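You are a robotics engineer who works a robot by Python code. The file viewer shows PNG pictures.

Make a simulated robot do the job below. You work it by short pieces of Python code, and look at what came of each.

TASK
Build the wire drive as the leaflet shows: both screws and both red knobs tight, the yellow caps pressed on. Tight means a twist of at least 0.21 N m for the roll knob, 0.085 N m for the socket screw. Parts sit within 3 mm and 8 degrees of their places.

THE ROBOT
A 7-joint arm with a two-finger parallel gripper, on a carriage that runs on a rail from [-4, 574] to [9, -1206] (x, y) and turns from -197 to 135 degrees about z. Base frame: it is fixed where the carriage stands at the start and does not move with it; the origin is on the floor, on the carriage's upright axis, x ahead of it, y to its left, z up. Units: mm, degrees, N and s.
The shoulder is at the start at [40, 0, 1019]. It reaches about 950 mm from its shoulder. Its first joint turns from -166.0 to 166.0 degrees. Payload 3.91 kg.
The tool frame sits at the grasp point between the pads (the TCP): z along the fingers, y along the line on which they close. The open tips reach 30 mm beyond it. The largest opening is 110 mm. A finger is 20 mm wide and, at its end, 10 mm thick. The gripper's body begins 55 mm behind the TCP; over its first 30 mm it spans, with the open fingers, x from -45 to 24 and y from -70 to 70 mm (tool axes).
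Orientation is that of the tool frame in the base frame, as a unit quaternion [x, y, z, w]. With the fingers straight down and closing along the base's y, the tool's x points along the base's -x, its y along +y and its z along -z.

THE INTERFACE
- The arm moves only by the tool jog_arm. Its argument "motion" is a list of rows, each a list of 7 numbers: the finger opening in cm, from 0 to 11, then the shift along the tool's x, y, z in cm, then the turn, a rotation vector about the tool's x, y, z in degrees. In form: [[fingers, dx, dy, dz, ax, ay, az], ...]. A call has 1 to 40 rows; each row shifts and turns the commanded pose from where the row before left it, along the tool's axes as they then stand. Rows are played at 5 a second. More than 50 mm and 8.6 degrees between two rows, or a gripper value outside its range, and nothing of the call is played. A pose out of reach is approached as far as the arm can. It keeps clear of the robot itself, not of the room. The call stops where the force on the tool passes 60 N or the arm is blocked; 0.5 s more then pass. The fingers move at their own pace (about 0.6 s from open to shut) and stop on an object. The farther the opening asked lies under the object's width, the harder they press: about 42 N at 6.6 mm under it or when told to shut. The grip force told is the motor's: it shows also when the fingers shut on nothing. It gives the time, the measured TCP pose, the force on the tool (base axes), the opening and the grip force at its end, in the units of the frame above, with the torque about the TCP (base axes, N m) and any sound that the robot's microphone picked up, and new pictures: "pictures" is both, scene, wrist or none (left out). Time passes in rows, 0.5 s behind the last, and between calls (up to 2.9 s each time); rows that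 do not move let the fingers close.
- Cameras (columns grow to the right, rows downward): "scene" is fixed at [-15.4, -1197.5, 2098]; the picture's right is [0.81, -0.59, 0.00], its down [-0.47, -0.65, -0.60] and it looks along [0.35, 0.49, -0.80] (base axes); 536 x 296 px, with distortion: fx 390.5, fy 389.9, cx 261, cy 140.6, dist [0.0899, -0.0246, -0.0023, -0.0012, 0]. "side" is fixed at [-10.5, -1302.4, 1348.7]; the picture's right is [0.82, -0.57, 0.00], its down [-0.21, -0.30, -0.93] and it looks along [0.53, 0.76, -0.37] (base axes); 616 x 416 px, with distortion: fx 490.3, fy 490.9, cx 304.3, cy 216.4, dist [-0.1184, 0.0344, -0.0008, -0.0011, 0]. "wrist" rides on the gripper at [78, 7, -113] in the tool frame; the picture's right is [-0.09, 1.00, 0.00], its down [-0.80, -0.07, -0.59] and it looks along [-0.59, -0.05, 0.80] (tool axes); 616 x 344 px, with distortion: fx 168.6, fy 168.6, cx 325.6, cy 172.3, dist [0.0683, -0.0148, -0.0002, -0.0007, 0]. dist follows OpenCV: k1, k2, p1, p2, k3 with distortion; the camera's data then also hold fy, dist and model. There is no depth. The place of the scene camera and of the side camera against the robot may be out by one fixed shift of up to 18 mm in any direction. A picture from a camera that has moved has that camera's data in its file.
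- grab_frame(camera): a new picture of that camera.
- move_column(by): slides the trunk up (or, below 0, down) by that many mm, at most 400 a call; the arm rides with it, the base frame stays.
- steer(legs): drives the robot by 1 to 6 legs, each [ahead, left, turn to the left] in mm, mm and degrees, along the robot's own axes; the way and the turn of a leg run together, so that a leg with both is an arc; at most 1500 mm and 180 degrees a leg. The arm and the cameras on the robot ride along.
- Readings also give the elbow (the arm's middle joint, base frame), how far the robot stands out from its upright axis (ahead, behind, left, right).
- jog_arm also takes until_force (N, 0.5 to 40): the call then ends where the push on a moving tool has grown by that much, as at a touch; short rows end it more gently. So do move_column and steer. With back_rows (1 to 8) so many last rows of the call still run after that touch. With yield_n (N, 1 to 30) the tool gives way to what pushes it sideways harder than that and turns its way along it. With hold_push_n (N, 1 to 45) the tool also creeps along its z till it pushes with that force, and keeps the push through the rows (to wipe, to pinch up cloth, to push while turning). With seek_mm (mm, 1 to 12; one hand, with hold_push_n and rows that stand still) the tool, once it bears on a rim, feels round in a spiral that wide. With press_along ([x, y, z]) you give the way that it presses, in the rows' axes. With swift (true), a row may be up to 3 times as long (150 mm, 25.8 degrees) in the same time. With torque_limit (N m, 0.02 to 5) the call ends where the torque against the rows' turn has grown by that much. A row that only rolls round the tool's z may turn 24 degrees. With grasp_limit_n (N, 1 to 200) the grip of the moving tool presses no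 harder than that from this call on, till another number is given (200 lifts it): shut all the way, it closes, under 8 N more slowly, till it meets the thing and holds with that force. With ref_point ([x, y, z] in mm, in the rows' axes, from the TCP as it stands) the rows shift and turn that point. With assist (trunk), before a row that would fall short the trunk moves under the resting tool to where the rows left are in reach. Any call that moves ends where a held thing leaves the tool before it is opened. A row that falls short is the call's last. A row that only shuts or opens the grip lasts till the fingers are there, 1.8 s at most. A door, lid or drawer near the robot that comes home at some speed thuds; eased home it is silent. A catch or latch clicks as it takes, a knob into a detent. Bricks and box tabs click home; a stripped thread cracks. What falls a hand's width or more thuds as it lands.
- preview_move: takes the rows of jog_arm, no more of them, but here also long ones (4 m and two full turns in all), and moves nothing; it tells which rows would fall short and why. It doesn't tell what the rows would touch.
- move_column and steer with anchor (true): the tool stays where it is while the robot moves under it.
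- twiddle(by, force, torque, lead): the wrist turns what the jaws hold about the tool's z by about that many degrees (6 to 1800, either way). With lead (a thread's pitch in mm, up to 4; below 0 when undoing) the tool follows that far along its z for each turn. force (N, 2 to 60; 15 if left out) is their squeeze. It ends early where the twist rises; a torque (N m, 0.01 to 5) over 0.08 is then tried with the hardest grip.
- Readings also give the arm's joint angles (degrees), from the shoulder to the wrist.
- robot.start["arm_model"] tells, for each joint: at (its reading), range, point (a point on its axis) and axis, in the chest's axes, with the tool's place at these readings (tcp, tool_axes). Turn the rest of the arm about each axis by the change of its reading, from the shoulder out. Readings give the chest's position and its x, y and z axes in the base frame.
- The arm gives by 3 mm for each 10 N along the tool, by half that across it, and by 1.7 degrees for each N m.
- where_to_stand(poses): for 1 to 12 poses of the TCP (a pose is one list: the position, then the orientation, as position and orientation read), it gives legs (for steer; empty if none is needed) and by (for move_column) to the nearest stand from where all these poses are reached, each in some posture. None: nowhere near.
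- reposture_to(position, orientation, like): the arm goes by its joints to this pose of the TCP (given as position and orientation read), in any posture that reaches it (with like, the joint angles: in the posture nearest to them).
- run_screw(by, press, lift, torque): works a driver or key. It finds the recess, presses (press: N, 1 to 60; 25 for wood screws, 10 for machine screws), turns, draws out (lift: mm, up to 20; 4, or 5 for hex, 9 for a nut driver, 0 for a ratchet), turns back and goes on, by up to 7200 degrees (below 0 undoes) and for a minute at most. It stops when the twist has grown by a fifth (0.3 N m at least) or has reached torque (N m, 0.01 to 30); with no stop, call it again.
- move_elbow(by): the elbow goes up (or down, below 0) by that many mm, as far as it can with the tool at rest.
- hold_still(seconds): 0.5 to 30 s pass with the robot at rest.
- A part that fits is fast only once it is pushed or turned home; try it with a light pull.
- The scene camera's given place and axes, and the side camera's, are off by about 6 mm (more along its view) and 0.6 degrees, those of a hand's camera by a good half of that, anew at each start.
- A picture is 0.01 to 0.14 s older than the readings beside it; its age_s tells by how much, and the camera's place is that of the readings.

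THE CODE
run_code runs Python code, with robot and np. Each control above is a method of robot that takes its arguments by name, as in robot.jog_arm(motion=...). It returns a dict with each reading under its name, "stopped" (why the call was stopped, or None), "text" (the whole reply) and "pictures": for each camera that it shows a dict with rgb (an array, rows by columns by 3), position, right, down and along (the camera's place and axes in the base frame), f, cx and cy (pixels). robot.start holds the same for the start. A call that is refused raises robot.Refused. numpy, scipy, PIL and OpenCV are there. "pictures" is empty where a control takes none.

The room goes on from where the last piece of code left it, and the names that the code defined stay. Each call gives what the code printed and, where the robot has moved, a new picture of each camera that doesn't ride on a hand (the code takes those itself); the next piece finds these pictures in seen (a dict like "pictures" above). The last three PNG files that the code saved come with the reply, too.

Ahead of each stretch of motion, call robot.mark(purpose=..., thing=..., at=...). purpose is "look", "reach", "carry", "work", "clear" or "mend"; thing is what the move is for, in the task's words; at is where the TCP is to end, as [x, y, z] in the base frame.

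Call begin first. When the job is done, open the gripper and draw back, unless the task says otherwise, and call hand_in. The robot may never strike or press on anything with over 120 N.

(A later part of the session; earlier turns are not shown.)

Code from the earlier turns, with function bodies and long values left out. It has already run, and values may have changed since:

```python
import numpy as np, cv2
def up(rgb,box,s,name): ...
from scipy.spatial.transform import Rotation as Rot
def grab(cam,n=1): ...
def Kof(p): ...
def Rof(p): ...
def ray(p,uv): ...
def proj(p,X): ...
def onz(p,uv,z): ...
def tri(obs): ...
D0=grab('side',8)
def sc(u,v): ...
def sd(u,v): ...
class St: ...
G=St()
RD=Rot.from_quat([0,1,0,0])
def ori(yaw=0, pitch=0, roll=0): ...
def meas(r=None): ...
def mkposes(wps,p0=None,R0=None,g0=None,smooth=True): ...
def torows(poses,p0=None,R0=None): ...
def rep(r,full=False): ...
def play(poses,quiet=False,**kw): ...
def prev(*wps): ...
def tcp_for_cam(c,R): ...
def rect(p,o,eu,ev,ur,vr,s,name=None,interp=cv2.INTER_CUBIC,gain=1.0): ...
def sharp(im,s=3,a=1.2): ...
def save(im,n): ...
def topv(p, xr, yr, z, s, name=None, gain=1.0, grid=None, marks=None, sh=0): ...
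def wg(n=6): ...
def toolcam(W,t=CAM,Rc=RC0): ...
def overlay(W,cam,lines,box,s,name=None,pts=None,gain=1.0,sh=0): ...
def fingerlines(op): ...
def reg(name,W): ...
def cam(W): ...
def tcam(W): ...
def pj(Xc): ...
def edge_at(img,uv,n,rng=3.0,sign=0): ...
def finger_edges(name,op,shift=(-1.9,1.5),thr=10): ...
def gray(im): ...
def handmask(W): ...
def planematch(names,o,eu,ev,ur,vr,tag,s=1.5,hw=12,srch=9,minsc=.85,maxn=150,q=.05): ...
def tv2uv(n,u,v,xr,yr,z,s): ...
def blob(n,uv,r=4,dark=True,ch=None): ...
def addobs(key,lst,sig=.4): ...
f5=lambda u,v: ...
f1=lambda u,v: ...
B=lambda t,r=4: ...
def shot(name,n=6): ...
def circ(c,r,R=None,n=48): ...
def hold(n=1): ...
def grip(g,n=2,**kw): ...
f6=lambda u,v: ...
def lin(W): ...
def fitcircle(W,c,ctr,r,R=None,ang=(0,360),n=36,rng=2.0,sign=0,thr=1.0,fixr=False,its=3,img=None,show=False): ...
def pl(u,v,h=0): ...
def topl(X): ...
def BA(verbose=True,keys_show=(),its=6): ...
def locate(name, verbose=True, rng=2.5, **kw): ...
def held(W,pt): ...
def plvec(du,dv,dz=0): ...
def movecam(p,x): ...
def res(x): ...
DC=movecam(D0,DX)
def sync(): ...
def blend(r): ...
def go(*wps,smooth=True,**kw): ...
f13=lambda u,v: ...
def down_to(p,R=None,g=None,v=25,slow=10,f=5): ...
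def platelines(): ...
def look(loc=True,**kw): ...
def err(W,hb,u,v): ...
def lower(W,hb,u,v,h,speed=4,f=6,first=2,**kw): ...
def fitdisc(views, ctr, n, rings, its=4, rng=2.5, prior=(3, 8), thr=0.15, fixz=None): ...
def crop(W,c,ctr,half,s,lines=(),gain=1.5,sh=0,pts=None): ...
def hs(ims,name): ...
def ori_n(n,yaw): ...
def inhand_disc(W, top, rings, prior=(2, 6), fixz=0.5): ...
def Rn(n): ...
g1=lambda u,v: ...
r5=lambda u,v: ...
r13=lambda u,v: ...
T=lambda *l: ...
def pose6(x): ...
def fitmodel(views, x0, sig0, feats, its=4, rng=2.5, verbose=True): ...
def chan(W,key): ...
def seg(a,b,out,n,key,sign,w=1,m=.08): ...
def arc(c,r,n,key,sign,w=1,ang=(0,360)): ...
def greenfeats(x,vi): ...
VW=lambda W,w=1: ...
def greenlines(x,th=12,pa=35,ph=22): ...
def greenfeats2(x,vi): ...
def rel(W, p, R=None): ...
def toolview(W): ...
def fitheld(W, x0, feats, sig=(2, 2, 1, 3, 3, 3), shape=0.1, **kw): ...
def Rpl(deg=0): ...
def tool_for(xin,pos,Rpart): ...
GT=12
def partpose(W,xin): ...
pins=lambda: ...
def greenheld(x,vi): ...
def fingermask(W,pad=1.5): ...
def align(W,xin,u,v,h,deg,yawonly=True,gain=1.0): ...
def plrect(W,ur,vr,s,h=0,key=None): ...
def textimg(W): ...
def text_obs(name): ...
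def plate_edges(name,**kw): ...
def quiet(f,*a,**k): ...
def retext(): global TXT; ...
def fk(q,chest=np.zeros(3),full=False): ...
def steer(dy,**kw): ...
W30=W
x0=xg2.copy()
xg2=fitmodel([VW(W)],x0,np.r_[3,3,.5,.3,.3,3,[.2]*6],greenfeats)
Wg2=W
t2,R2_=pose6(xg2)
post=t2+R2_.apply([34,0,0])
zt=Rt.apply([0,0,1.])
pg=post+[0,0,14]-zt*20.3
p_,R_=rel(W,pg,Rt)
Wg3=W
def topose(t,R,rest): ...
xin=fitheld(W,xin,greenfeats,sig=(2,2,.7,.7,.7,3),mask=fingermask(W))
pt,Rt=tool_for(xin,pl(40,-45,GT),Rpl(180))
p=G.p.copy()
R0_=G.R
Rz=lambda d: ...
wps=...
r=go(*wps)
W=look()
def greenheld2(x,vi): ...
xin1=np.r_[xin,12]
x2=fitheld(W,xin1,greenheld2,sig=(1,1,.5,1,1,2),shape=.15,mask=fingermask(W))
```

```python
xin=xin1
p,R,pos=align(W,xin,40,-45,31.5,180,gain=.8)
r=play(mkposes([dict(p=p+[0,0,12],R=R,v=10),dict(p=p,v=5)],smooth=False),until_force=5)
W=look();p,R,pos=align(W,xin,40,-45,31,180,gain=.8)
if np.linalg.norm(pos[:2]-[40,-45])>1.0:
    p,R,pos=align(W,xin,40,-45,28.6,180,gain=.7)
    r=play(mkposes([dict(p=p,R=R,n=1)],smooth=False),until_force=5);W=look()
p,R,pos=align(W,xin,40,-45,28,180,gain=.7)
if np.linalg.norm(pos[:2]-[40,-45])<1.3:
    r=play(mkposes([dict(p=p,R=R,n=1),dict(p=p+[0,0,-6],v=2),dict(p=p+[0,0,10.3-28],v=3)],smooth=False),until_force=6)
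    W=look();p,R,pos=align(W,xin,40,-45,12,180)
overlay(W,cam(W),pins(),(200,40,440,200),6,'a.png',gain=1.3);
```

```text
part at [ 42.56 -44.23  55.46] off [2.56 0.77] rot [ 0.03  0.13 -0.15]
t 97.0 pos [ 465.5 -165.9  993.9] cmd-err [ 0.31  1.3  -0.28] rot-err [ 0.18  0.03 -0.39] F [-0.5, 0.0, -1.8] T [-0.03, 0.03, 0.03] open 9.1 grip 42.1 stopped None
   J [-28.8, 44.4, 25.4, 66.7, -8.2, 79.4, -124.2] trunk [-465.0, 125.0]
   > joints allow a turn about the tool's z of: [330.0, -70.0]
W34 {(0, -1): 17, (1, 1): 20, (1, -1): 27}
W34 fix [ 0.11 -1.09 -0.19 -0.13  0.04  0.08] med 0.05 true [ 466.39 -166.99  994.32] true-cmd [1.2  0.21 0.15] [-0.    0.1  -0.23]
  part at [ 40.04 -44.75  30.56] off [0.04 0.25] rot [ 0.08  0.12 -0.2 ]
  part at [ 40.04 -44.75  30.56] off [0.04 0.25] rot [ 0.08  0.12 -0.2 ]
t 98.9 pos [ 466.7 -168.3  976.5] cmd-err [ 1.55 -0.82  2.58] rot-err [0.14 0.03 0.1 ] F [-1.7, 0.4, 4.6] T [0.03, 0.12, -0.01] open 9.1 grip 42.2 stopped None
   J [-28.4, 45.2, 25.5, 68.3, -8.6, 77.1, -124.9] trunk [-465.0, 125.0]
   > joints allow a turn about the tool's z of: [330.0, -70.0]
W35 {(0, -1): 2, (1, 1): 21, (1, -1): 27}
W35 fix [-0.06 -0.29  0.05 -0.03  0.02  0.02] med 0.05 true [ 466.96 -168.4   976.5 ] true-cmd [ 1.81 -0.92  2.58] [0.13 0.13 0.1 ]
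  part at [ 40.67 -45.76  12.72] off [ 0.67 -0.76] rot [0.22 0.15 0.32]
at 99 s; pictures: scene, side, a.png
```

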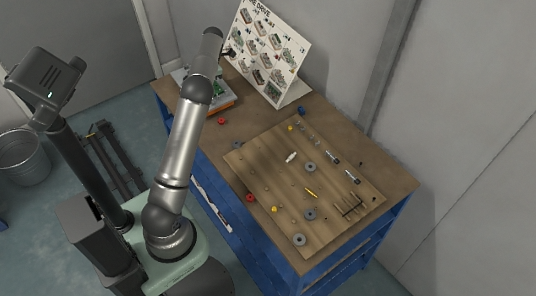

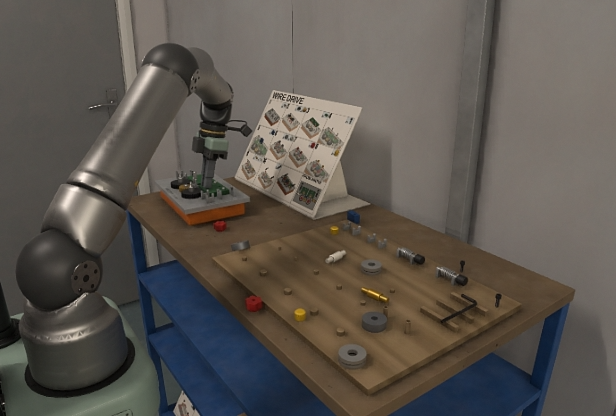

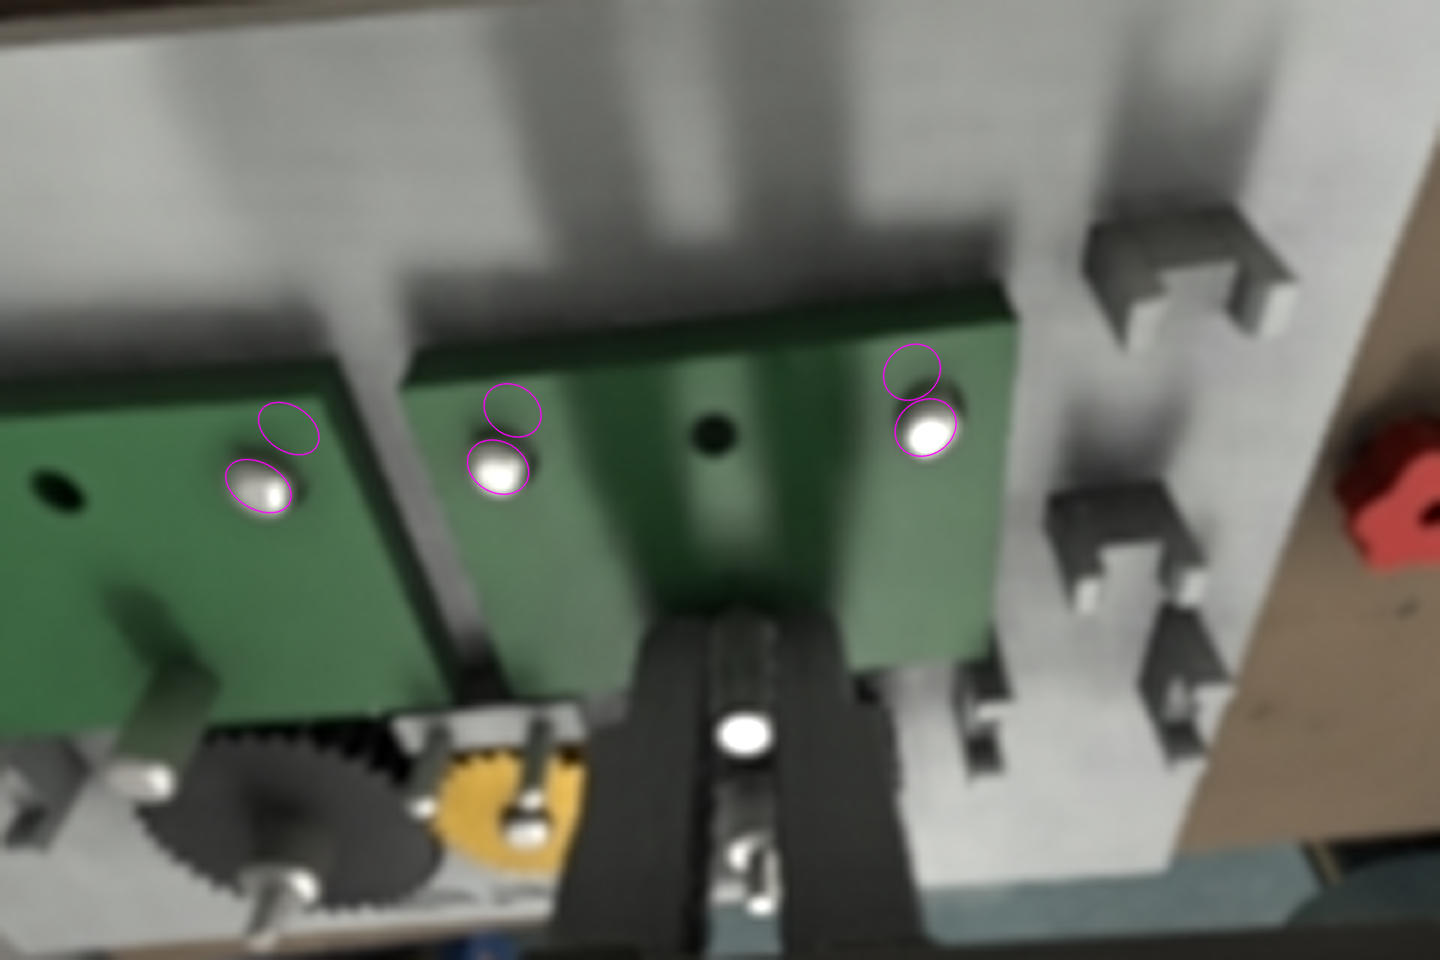

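```python
s1=np.array([729,-776,890.])
hs([crop(Wg2,cam(Wg2),s1,30,10,gain=2.5),crop(Wg3,cam(Wg3),s1,36,9,gain=2.5)],'a.png')
for Wx in(Wg2,Wg3): print(np.round(proj(cam(Wx),s1)[0]))
hs([crop(D0,DC,[735,-774.5,893],16,16,gain=2),crop(D0,DC,[663.5,-908.5,903],16,16,gain=2)],'b.png')
up(Wg2['rgb'],(0,0,616,230),2.5,'c.png')
```

```text
[148.  62.]
[116.  80.]
at 99 s; pictures: a.png, b.png, c.png
```

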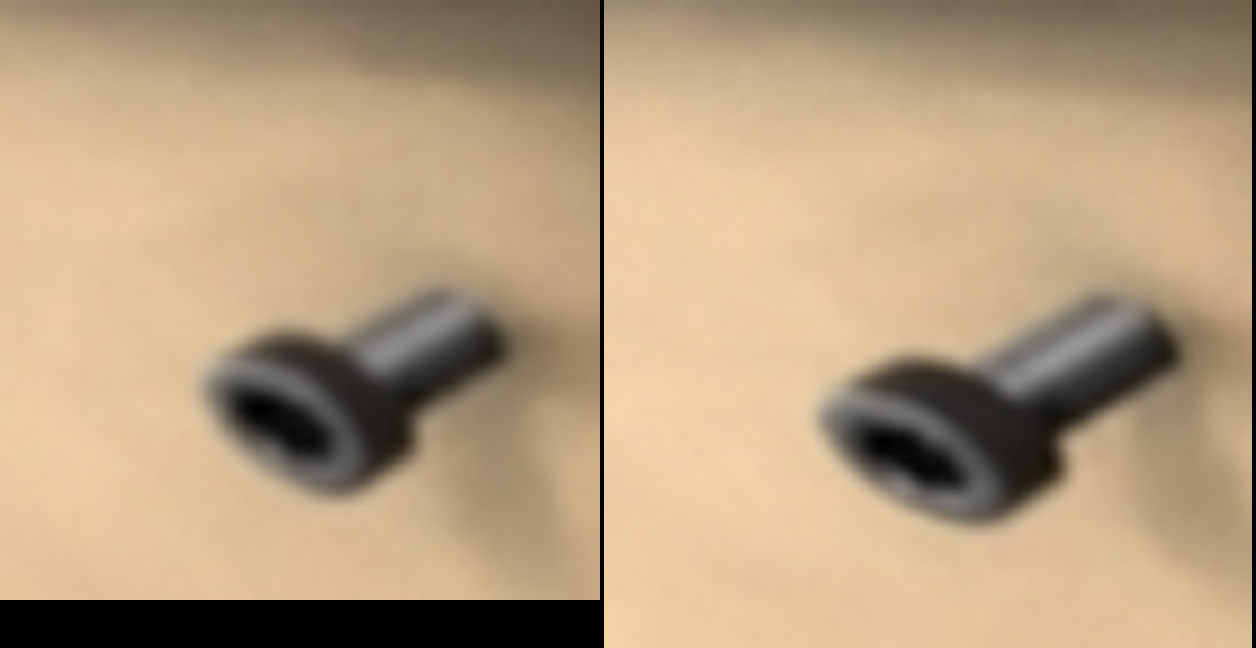

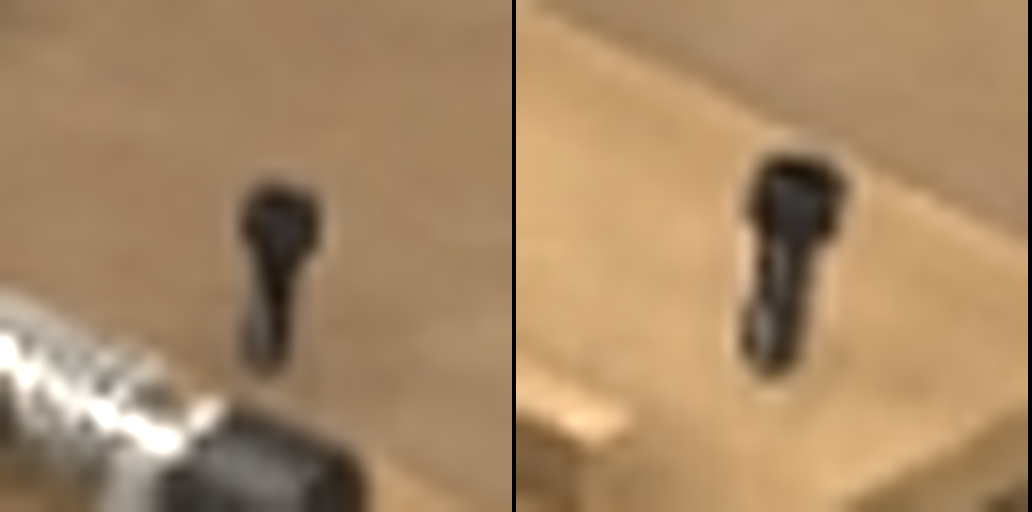

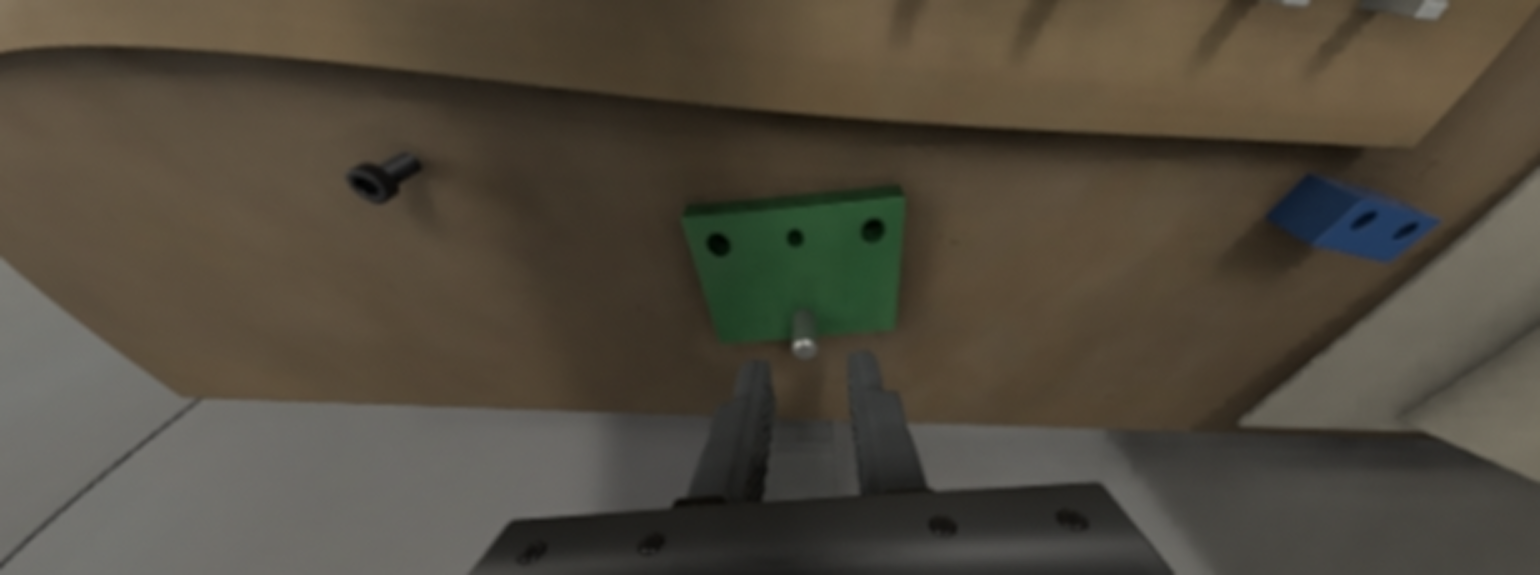

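```python
def cylsil(cm,r,z0,z1,key,sign,top=True,bot=True,zs=None,n=6,w=1,na=14,m=8):
    az=np.arctan2(cm[1],cm[0]);d=np.hypot(cm[0],cm[1]);al=np.arccos(min(.999,r/d));F=[];zs=zs or (z0,z1)
    for sg in(-1,1):
        a=az+sg*al;o=np.array([np.cos(a),np.sin(a),0]);F.append(seg(r*o+[0,0,zs[0]],r*o+[0,0,zs[1]],o,n,key,sign,w,m=.15))
    A,AL=np.degrees(az),np.degrees(al)
    if top: F.append(arc([0,0,z1],r,na,key,sign,w,ang=(A+AL+m,A+360-AL)))
    if bot: F.append(arc([0,0,z0],r,na,key,sign,w,ang=(A-AL+m,A+AL)))
    return F
def camin(x,c): t,R=pose6(x);return R.inv().apply(c['position']-t)
def mkscrew(cams,key='i'):
    def feats(x,vi):
        cm=camin(x,cams[vi]);L,hh,rs,rh=x[6:10]
        return cylsil(cm,rs,0,L,key,1,top=False,zs=(0,L*.55),n=6,na=8)+cylsil(cm,rh,L,L+hh,key,1,bot=False,n=3)+[arc([0,0,L],rh,3,key,1,ang=(np.degrees(np.arctan2(cm[1],cm[0]))+s*65-15,np.degrees(np.arctan2(cm[1],cm[0]))+s*65+25)) for s in(-1,1)]
    return feats
def screwlines(x):
    t,R=pose6(x);L,hh,rs,rh=x[6:10];return [t+R.apply(l) for l in(circ([0,0,0],rs),circ([0,0,L],rh),circ([0,0,L+hh],rh))]
ZT=879.7
b=onz(cam(Wg2),(118+468/10,32+322/10),ZT);print(b,onz(cam(Wg3),(80+(1135-604)/9,44+332/9),ZT))
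vs=[VW(Wg2),VW(Wg3)]
xs=fitmodel(vs,np.r_[b,0,0,0,20,5,2.5,4.5],np.r_[3,3,.5,.3,.3,.01,4,2,1,1],mkscrew([v[1] for v in vs]),rng=4,its=6)
hs([crop(Wg2,cam(Wg2),s1,30,10,screwlines(xs),gain=2.5),crop(Wg3,cam(Wg3),s1,36,9,screwlines(xs),gain=2.5)],'a.png')
```

```text
[ 733.29 -772.18  879.7 ] [ 733.37 -771.81  879.7 ]
fit [ 735.   -775.88  875.53   -0.06    0.04   -0.     17.42    5.88    3.08    5.  ] 
  sd [0.26 0.52 0.64 0.29 0.21 0.01 0.31 0.29 0.04 0.07] N 92 med 0.10
at 99 s; pictures: a.png
```

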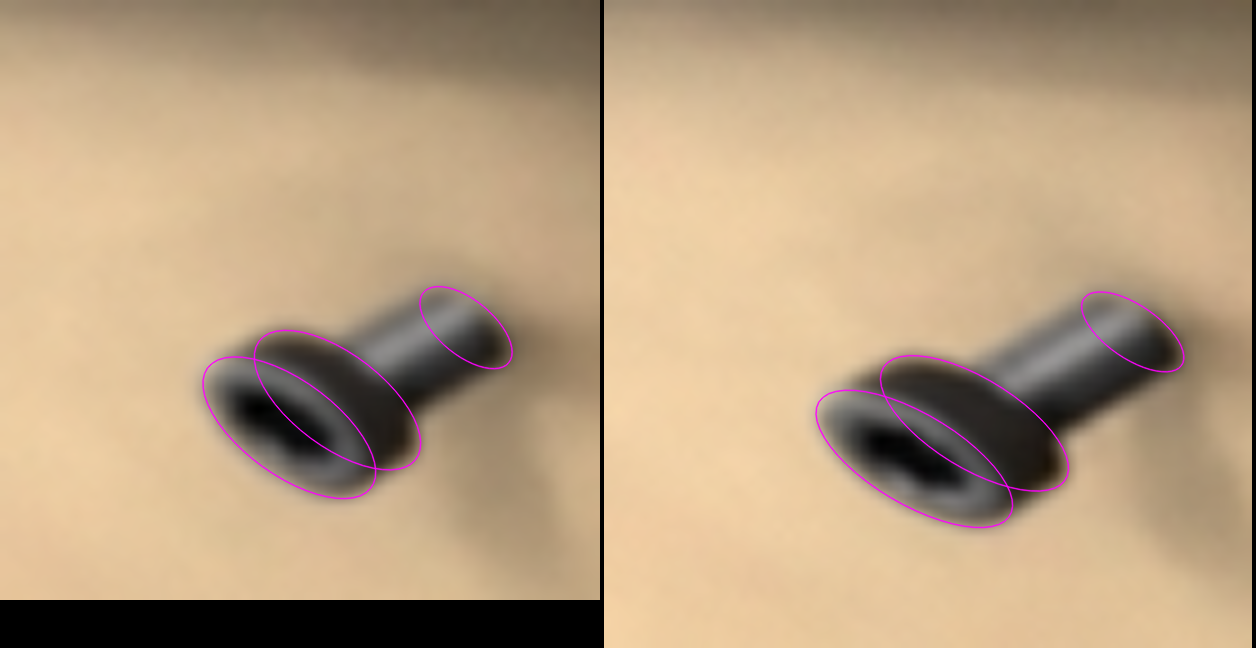

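```python
robot.mark(purpose='clear',thing='green arm',at=[470,-175,1025])
r=grip(2.2,1);p=G.p.copy()
ps=np.array([733.3,-772,ZT+17.5+30])
robot.mark(purpose='reach',thing='socket screw',at=[round(v) for v in ps])
wps=[dict(p=p+[3,0,32],v=18),dict(p=[490,-230,1025],R=ori(160,9)),dict(p=[690,-700,1005],R=ori(95,0),g=2.6),dict(p=ps+[0,0,26],R=ori(87),v=25)]
prev(*wps,dict(p=ps))
r=go(*wps)
W=look(False);Ws1=W
vs=[VW(W),VW(Wg2,.25),VW(Wg3,.25)];vs[0]=(W,cam(W),1,fingermask(W))
xs=fitmodel(vs,np.r_[733.3,-772,ZT,0,0,0,17,5.8,3,5],np.r_[3,3,.1,.1,.1,.01,1.5,.3,.1,.1],mkscrew([v[1] for v in vs]),rng=3,its=6)
hs([crop(W,cam(W),xs[:3]+[0,0,15],40,10,screwlines(xs),gain=2),crop(Wg3,cam(Wg3),s1,36,9,screwlines(xs),gain=2.5)],'a.png')
```

```text
t 100.5 pos [ 466.8 -168.6  973.7] cmd-err [ 1.65 -1.12 -0.22] rot-err [0.14 0.03 0.1 ] F [0.4, 0.8, 0.6] T [0.01, 0.01, 0.04] open 21.8 grip 0.0 stopped None
   J [-28.4, 45.3, 25.4, 68.3, -8.6, 77.0, -124.9] trunk [-465.0, 125.0]
   > mean force: [0.13, 0.04, -0.06]
   > joints allow a turn about the tool's z of: [330.0, -70.0]
23 every row is in reach
t 105.7 pos [ 734.4 -770.2  953.5] cmd-err [1.1 1.8 0.3] rot-err [-0.16  0.   -0.08] F [-0.4, 0.6, -0.2] T [0.0, -0.03, -0.03] open 25.5 grip 0.1 stopped None
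   J [14.0, 59.7, -0.4, 39.8, 0.2, 80.4, -100.5] trunk [-465.0, 125.0]
   > joints allow a turn about the tool's z of: [290.0, -80.0]
fit [ 733.02 -771.72  879.74   -0.02    0.02    0.     17.56    5.83    3.08    4.82] 
  sd [0.07 0.11 0.12 0.1  0.1  0.01 0.32 0.28 0.1  0.07] N 138 med 0.10
at 106 s; pictures: scene, side, a.png
```

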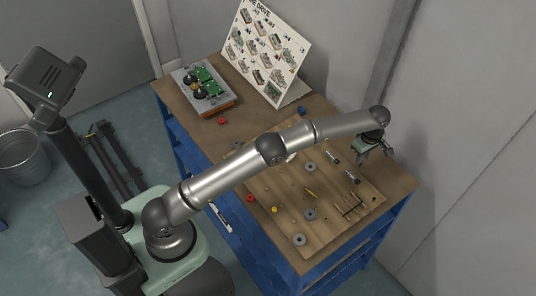

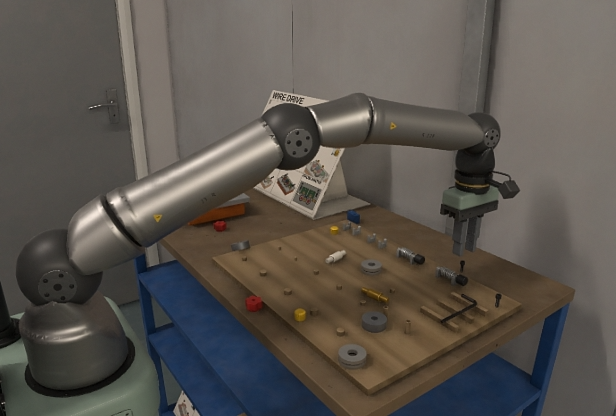

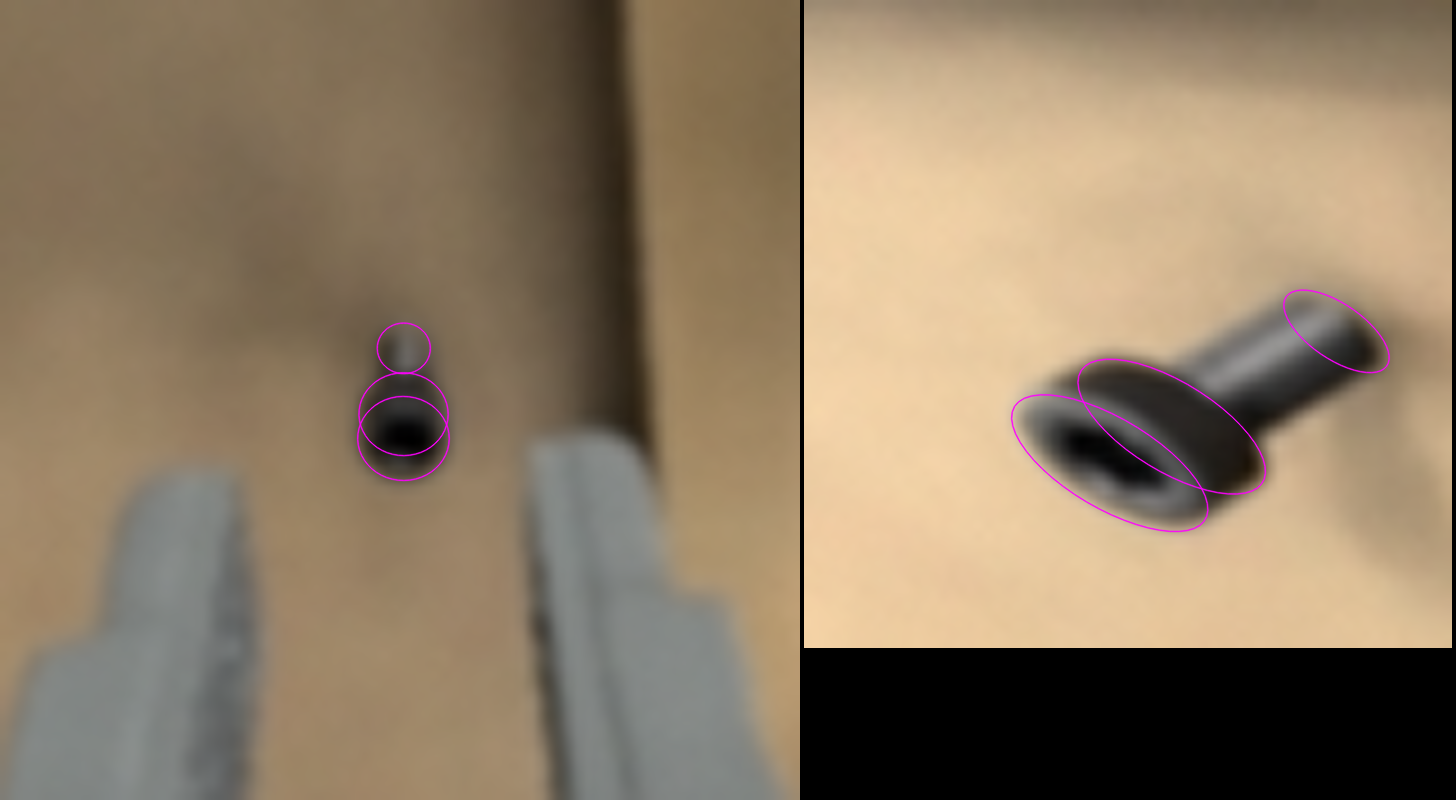

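```python
SL=17.7
def screw_in_tool(W,ztip,c0=(0,0),fix=True):
    # screw upright in the hand, tip at tool z = ztip
    R=Rot.from_euler('x',180,degrees=True);x0=topose(np.r_[c0,ztip],R,[SL,5.9,3.0,4.9])
    c=tcam(W);t0,R0=pose6(x0);c2=dict(c);c2.update(position=R0.inv().apply(c['position']-t0),right=R0.inv().apply(c['right']),down=R0.inv().apply(c['down']),along=R0.inv().apply(c['along']))
    return fitheld(W,x0,mkscrew([c2]),sig=(2,2,.1,.3 if fix else 3,.3 if fix else 3,.01),shape=.1,mask=fingermask(W,.5),rng=3,its=5)
ps=np.r_[xs[:2],ZT+SL-.7+30];p_,R_=rel(W,ps,ori(87));p_[:2]=G.p[:2]+.8*(p_-G.p)[:2]
r=play(mkposes([dict(p=p_+[0,0,10],R=R_,v=9,g=2.0),dict(p=p_,v=5)]),until_force=3)
W=look(False);xi=screw_in_tool(W,W['P'][2]-ZT);print(xi)
save(crop(W,tcam(W),[0,0,30],35,12,screwlines(xi),gain=2),'a.png')
```

```text
t 107.4 pos [ 731.4 -772.3  926.6] cmd-err [-1.09  0.1  -0.15] rot-err [ 0.11 -0.24  0.01] F [0.9, -0.4, 0.2] T [0.0, 0.0, 0.0] open 19.5 grip 0.1 stopped None
   J [14.5, 59.7, -0.1, 43.8, 0.3, 76.3, -100.9] trunk [-465.0, 125.0]
   > joints allow a turn about the tool's z of: [290.0, -80.0]
fit [-0.95  0.55  0.   -0.69 -0.    0.   17.7   5.91  3.63  4.86] 
  sd [0.18 0.11 0.1  0.4  0.29 0.01 0.1  0.1  0.09 0.07] N 43 med 0.05
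[ -0.95  -0.55  47.96 179.31  -0.    -0.01  17.7    5.91   3.63   4.86]
at 107 s; pictures: scene, side, a.png
```

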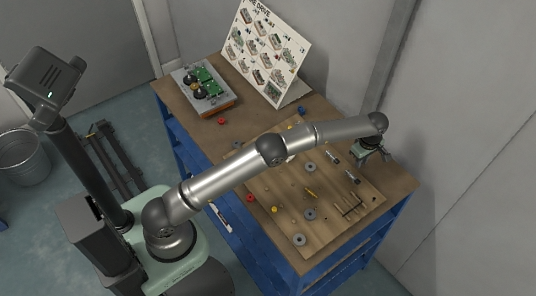

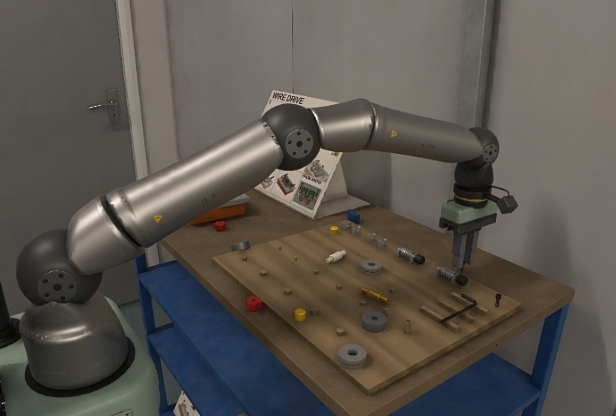

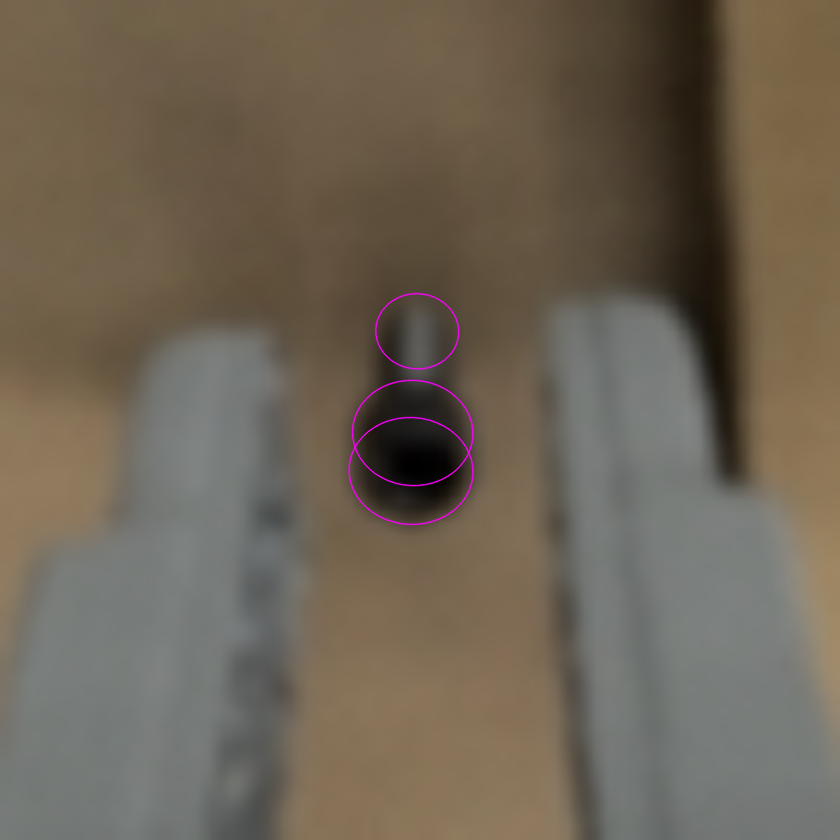

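```python
ztip=W['P'][2]-ZT
r=play([(G.p.copy(),G.R,1.4),(G.p.copy(),G.R,0),(G.p.copy(),G.R,0)],grasp_limit_n=25)
W=look(False)
p=G.p.copy()
save(crop(W,tcam(W),[0,0,30],35,12,screwlines(xi),gain=2.5),'a.png')
```

```text
t 108.5 pos [ 731.4 -772.4  926.7] cmd-err [-1.09 -0.   -0.05] rot-err [ 0.11 -0.24  0.01] F [0.3, -0.5, 0.9] T [-0.03, 0.0, 0.01] open 8.5 grip 23.8 stopped None
   J [14.5, 59.8, -0.1, 43.7, 0.3, 76.3, -100.9] trunk [-465.0, 125.0]
   > mean force: [0.04, -0.27, -0.11]
   > joints allow a turn about the tool's z of: [290.0, -80.0]
at 109 s; pictures: scene, side, a.png
```

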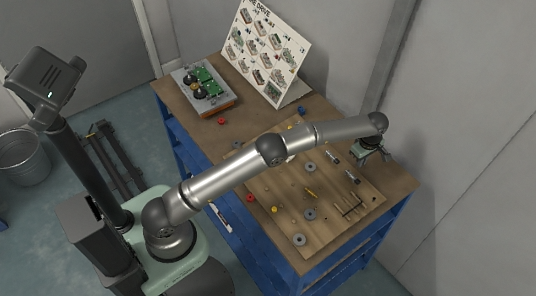

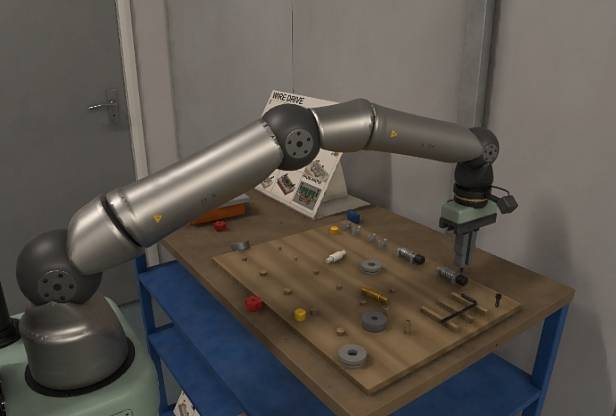

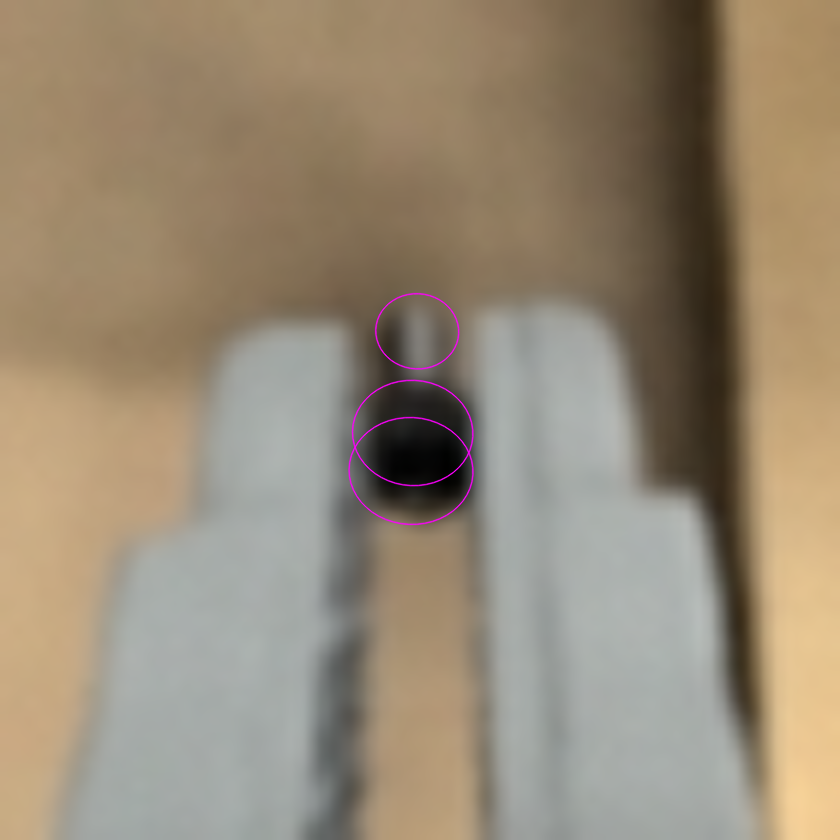

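```python
tg=pl(40,-45,12.5)
robot.mark(purpose='carry',thing='socket screw',at=[round(tg[0]),round(tg[1]),978])
p=G.p.copy()
r=go(dict(p=p+[-2,0,35],v=15),dict(p=[680,-690,1020]),dict(p=[515,-225,1035]),dict(p=tg+[0,0,48+28],R=ori(87),v=22))
W=look()
xi=screw_in_tool(W,ztip,fix=False);print(xi)
hc,hr=fitcircle(W,cam(W),tg,3.3,sign=1,thr=.3,img=chan(W,'G'));print('hole in plate frame',topl(hc))
print('tip',topl(held(W,xi[:3])))
hs([crop(W,tcam(W),[0,0,40],35,11,screwlines(xi),gain=2),crop(W,cam(W),tg+[0,0,20],35,11,[circ(hc,hr)],gain=2)],'a.png')
```

```text
t 113.6 pos [ 496.1 -169.2 1020.5] cmd-err [-1.5   0.1   2.32] rot-err [0.41 0.07 0.  ] F [-0.6, -0.2, 0.1] T [0.0, -0.01, 0.04] open 8.5 grip 23.2 stopped None
   J [-40.2, 39.6, 5.2, 66.5, -3.1, 73.8, -41.2] trunk [-465.0, 125.0]
   > joints allow a turn about the tool's z of: [240.0, -150.0]
W39 {(0, 1): 17, (0, -1): 30, (1, -1): 27}
   text marks 3
W39 fix [ 0.42 -0.4   0.18 -0.11 -0.    0.02] med 0.04 true [ 497.12 -169.9  1020.7 ] true-cmd [-0.18 -0.62  2.06] [0.24 0.03 0.09]
fit [-1.78  0.72  0.    2.98  3.54 -0.   17.7   5.89  3.05  4.87] 
  sd [0.27 0.13 0.1  1.31 0.95 0.01 0.1  0.1  0.08 0.12] N 25 med 0.06
[  -1.78   -0.72   47.96 -176.94   -0.     -5.46   17.7     5.89    3.05    4.87]
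circle [ 497.67 -170.09  942.18] r 3.18 n 36 mad 0.02
hole in plate frame [ 40.12 -45.78  12.5 ]
tip [ 40.2  -43.58  43.07]
at 114 s; pictures: scene, side, a.png
```

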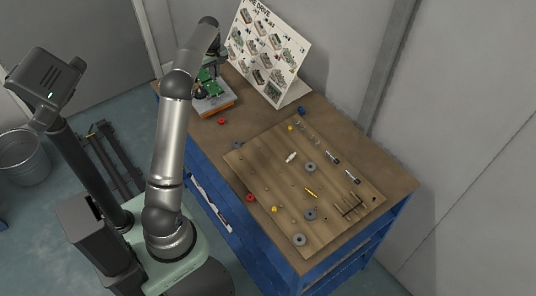

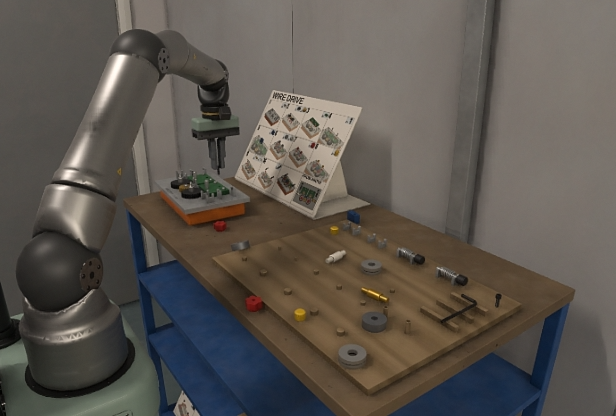

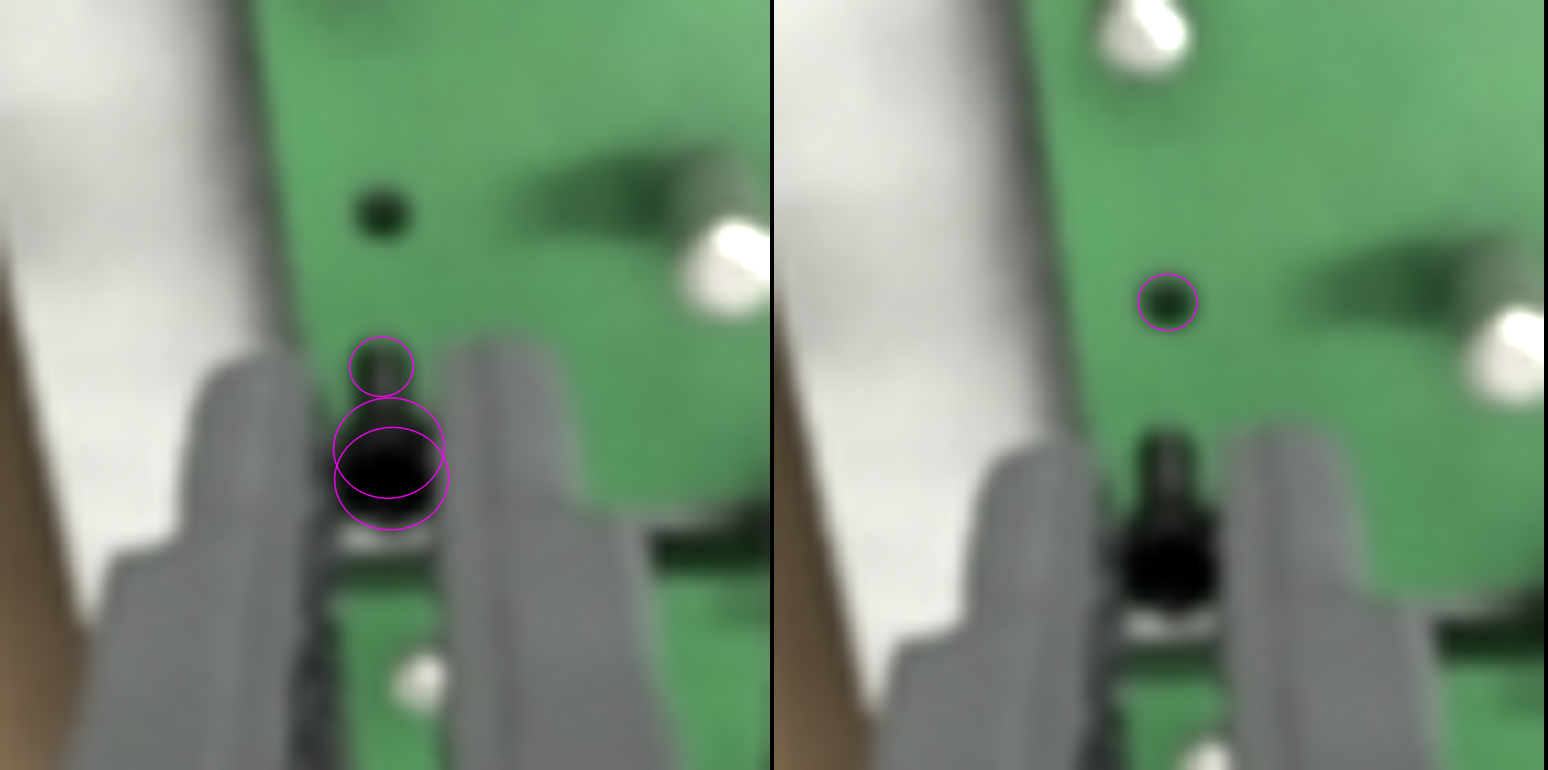

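```python
tip=np.array([-1.1,-0.55,ztip]);hu,hv=topl(hc)[:2];hu=.8*hu+.2*40;hv=.8*hv+.2*-45
d,h0=err(W,tip,hu,hv);p=G.p+plvec(*(.9*d))+[0,0,16.5-h0]
r=play(mkposes([dict(p=p+[0,0,10],v=10),dict(p=p,v=5)],smooth=False),until_force=3,grasp_limit_n=200)
W=look();d,h0=err(W,tip,hu,hv)
xi=topose(tip,Rot.from_euler('x',180,degrees=True),[SL,5.9,3,4.9])
hs([crop(W,tcam(W),[0,0,40],25,15,screwlines(xi),gain=2.5),crop(W,cam(W),held(W,[0,0,40]),25,15,[circ(hc,hr)],gain=2.5)],'a.png')
```

```text
held pt in plate frame [ 40.04 -44.25  43.07] off [-0.05  1.37]
t 115.0 pos [ 496.8 -170.6  992.7] cmd-err [-0.48 -0.09  0.63] rot-err [0.33 0.06 0.  ] F [-0.1, 0.5, -0.2] T [0.0, -0.01, -0.01] open 8.5 grip 23.5 stopped None
   J [-40.0, 40.4, 5.3, 69.5, -3.3, 70.0, -41.1] trunk [-465.0, 125.0]
   > joints allow a turn about the tool's z of: [240.0, -150.0]
W40 {(0, 1): 16, (0, -1): 26, (1, -1): 27}
   text marks 4
W40 fix [ 0.51  0.21  0.16 -0.01  0.03  0.04] med 0.06 true [ 496.85 -171.43  993.29] true-cmd [-0.43 -0.92  1.22] [0.29 0.12 0.04]
  held pt in plate frame [ 39.78 -45.77  15.66] off [-0.31 -0.14]
at 115 s; pictures: scene, side, a.png
```

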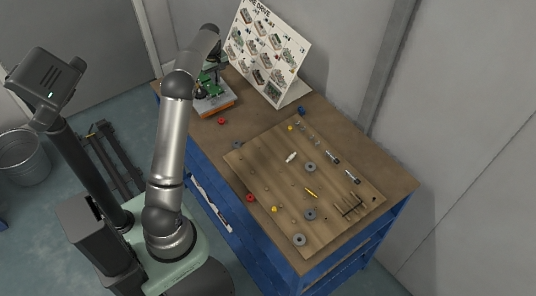

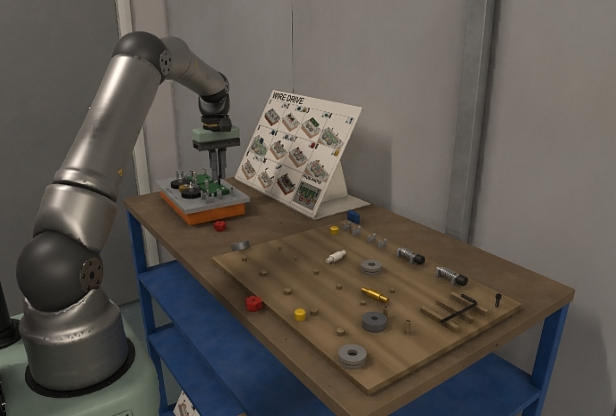

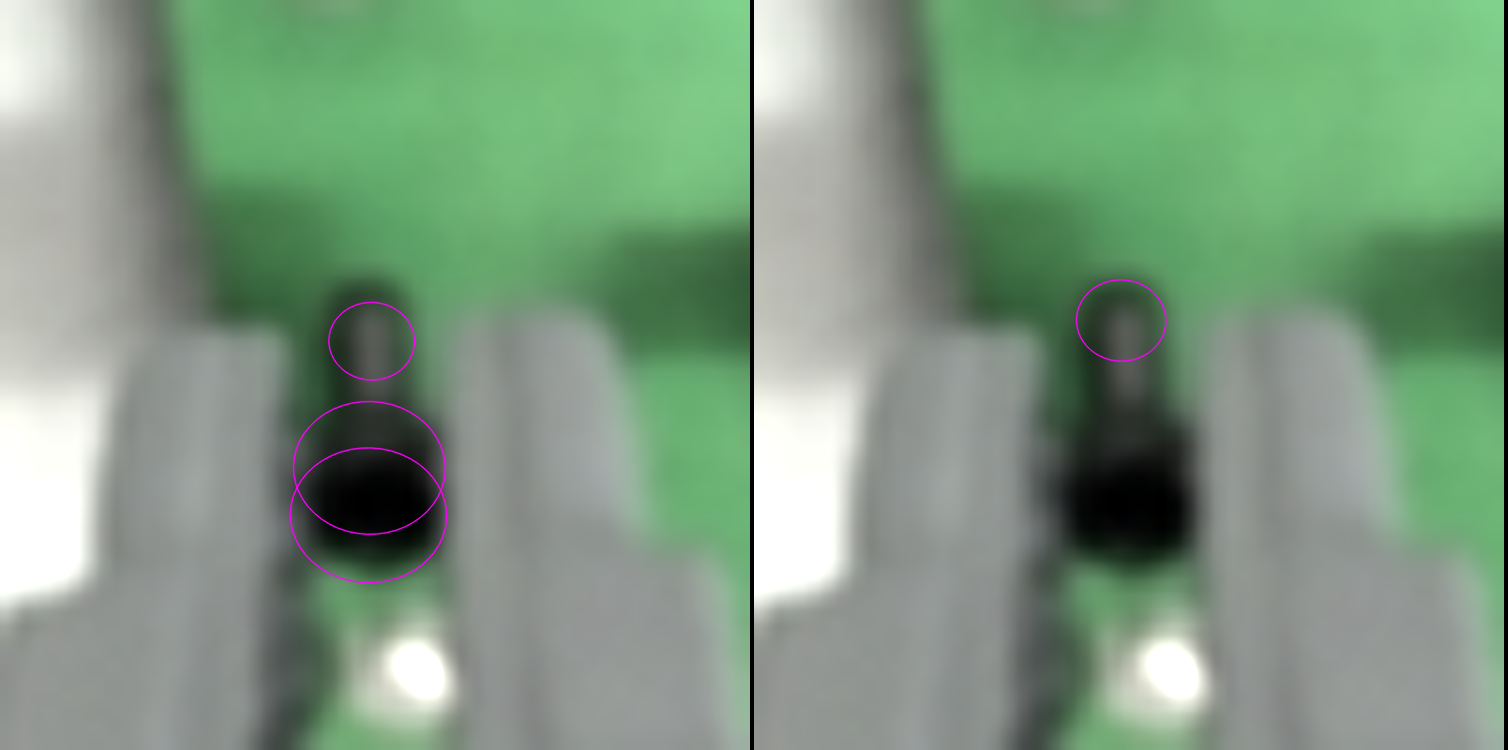

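```python
p=G.p+plvec(*(.6*d))
r=play(mkposes([dict(p=p+[0,0,-6],v=1.5),dict(p=p+[0,0,-h0-2.5],v=2.2)],smooth=False),until_force=4)
W=look();d,h0=err(W,tip,hu,hv)
hs([crop(W,tcam(W),[0,0,40],25,15,screwlines(xi),gain=2.5),crop(W,cam(W),held(W,[0,0,40]),25,15,[circ(hc,hr)],gain=2.5)],'a.png')
```

```text
t 117.4 pos [ 497.7 -170.   974.6] cmd-err [0.23 0.44 0.69] rot-err [0.41 0.14 0.  ] F [-1.7, 1.5, 3.1] T [0.06, 0.07, -0.02] open 8.4 grip 22.8 stopped None
   J [-39.8, 41.4, 5.4, 70.8, -3.4, 67.8, -41.2] trunk [-465.0, 125.0]
   > joints allow a turn about the tool's z of: [240.0, -150.0]
W41 {(0, 1): 15, (0, -1): 23, (1, -1): 26}
   text marks 4
W41 fix [-0.29 -0.2   0.08 -0.12  0.07  0.07] med 0.05 true [ 497.67 -171.56  975.49] true-cmd [ 0.2  -1.12  1.58] [0.28 0.22 0.1 ]
  held pt in plate frame [ 40.53 -45.86  -2.14] off [ 0.44 -0.23]
at 117 s; pictures: scene, side, a.png
```

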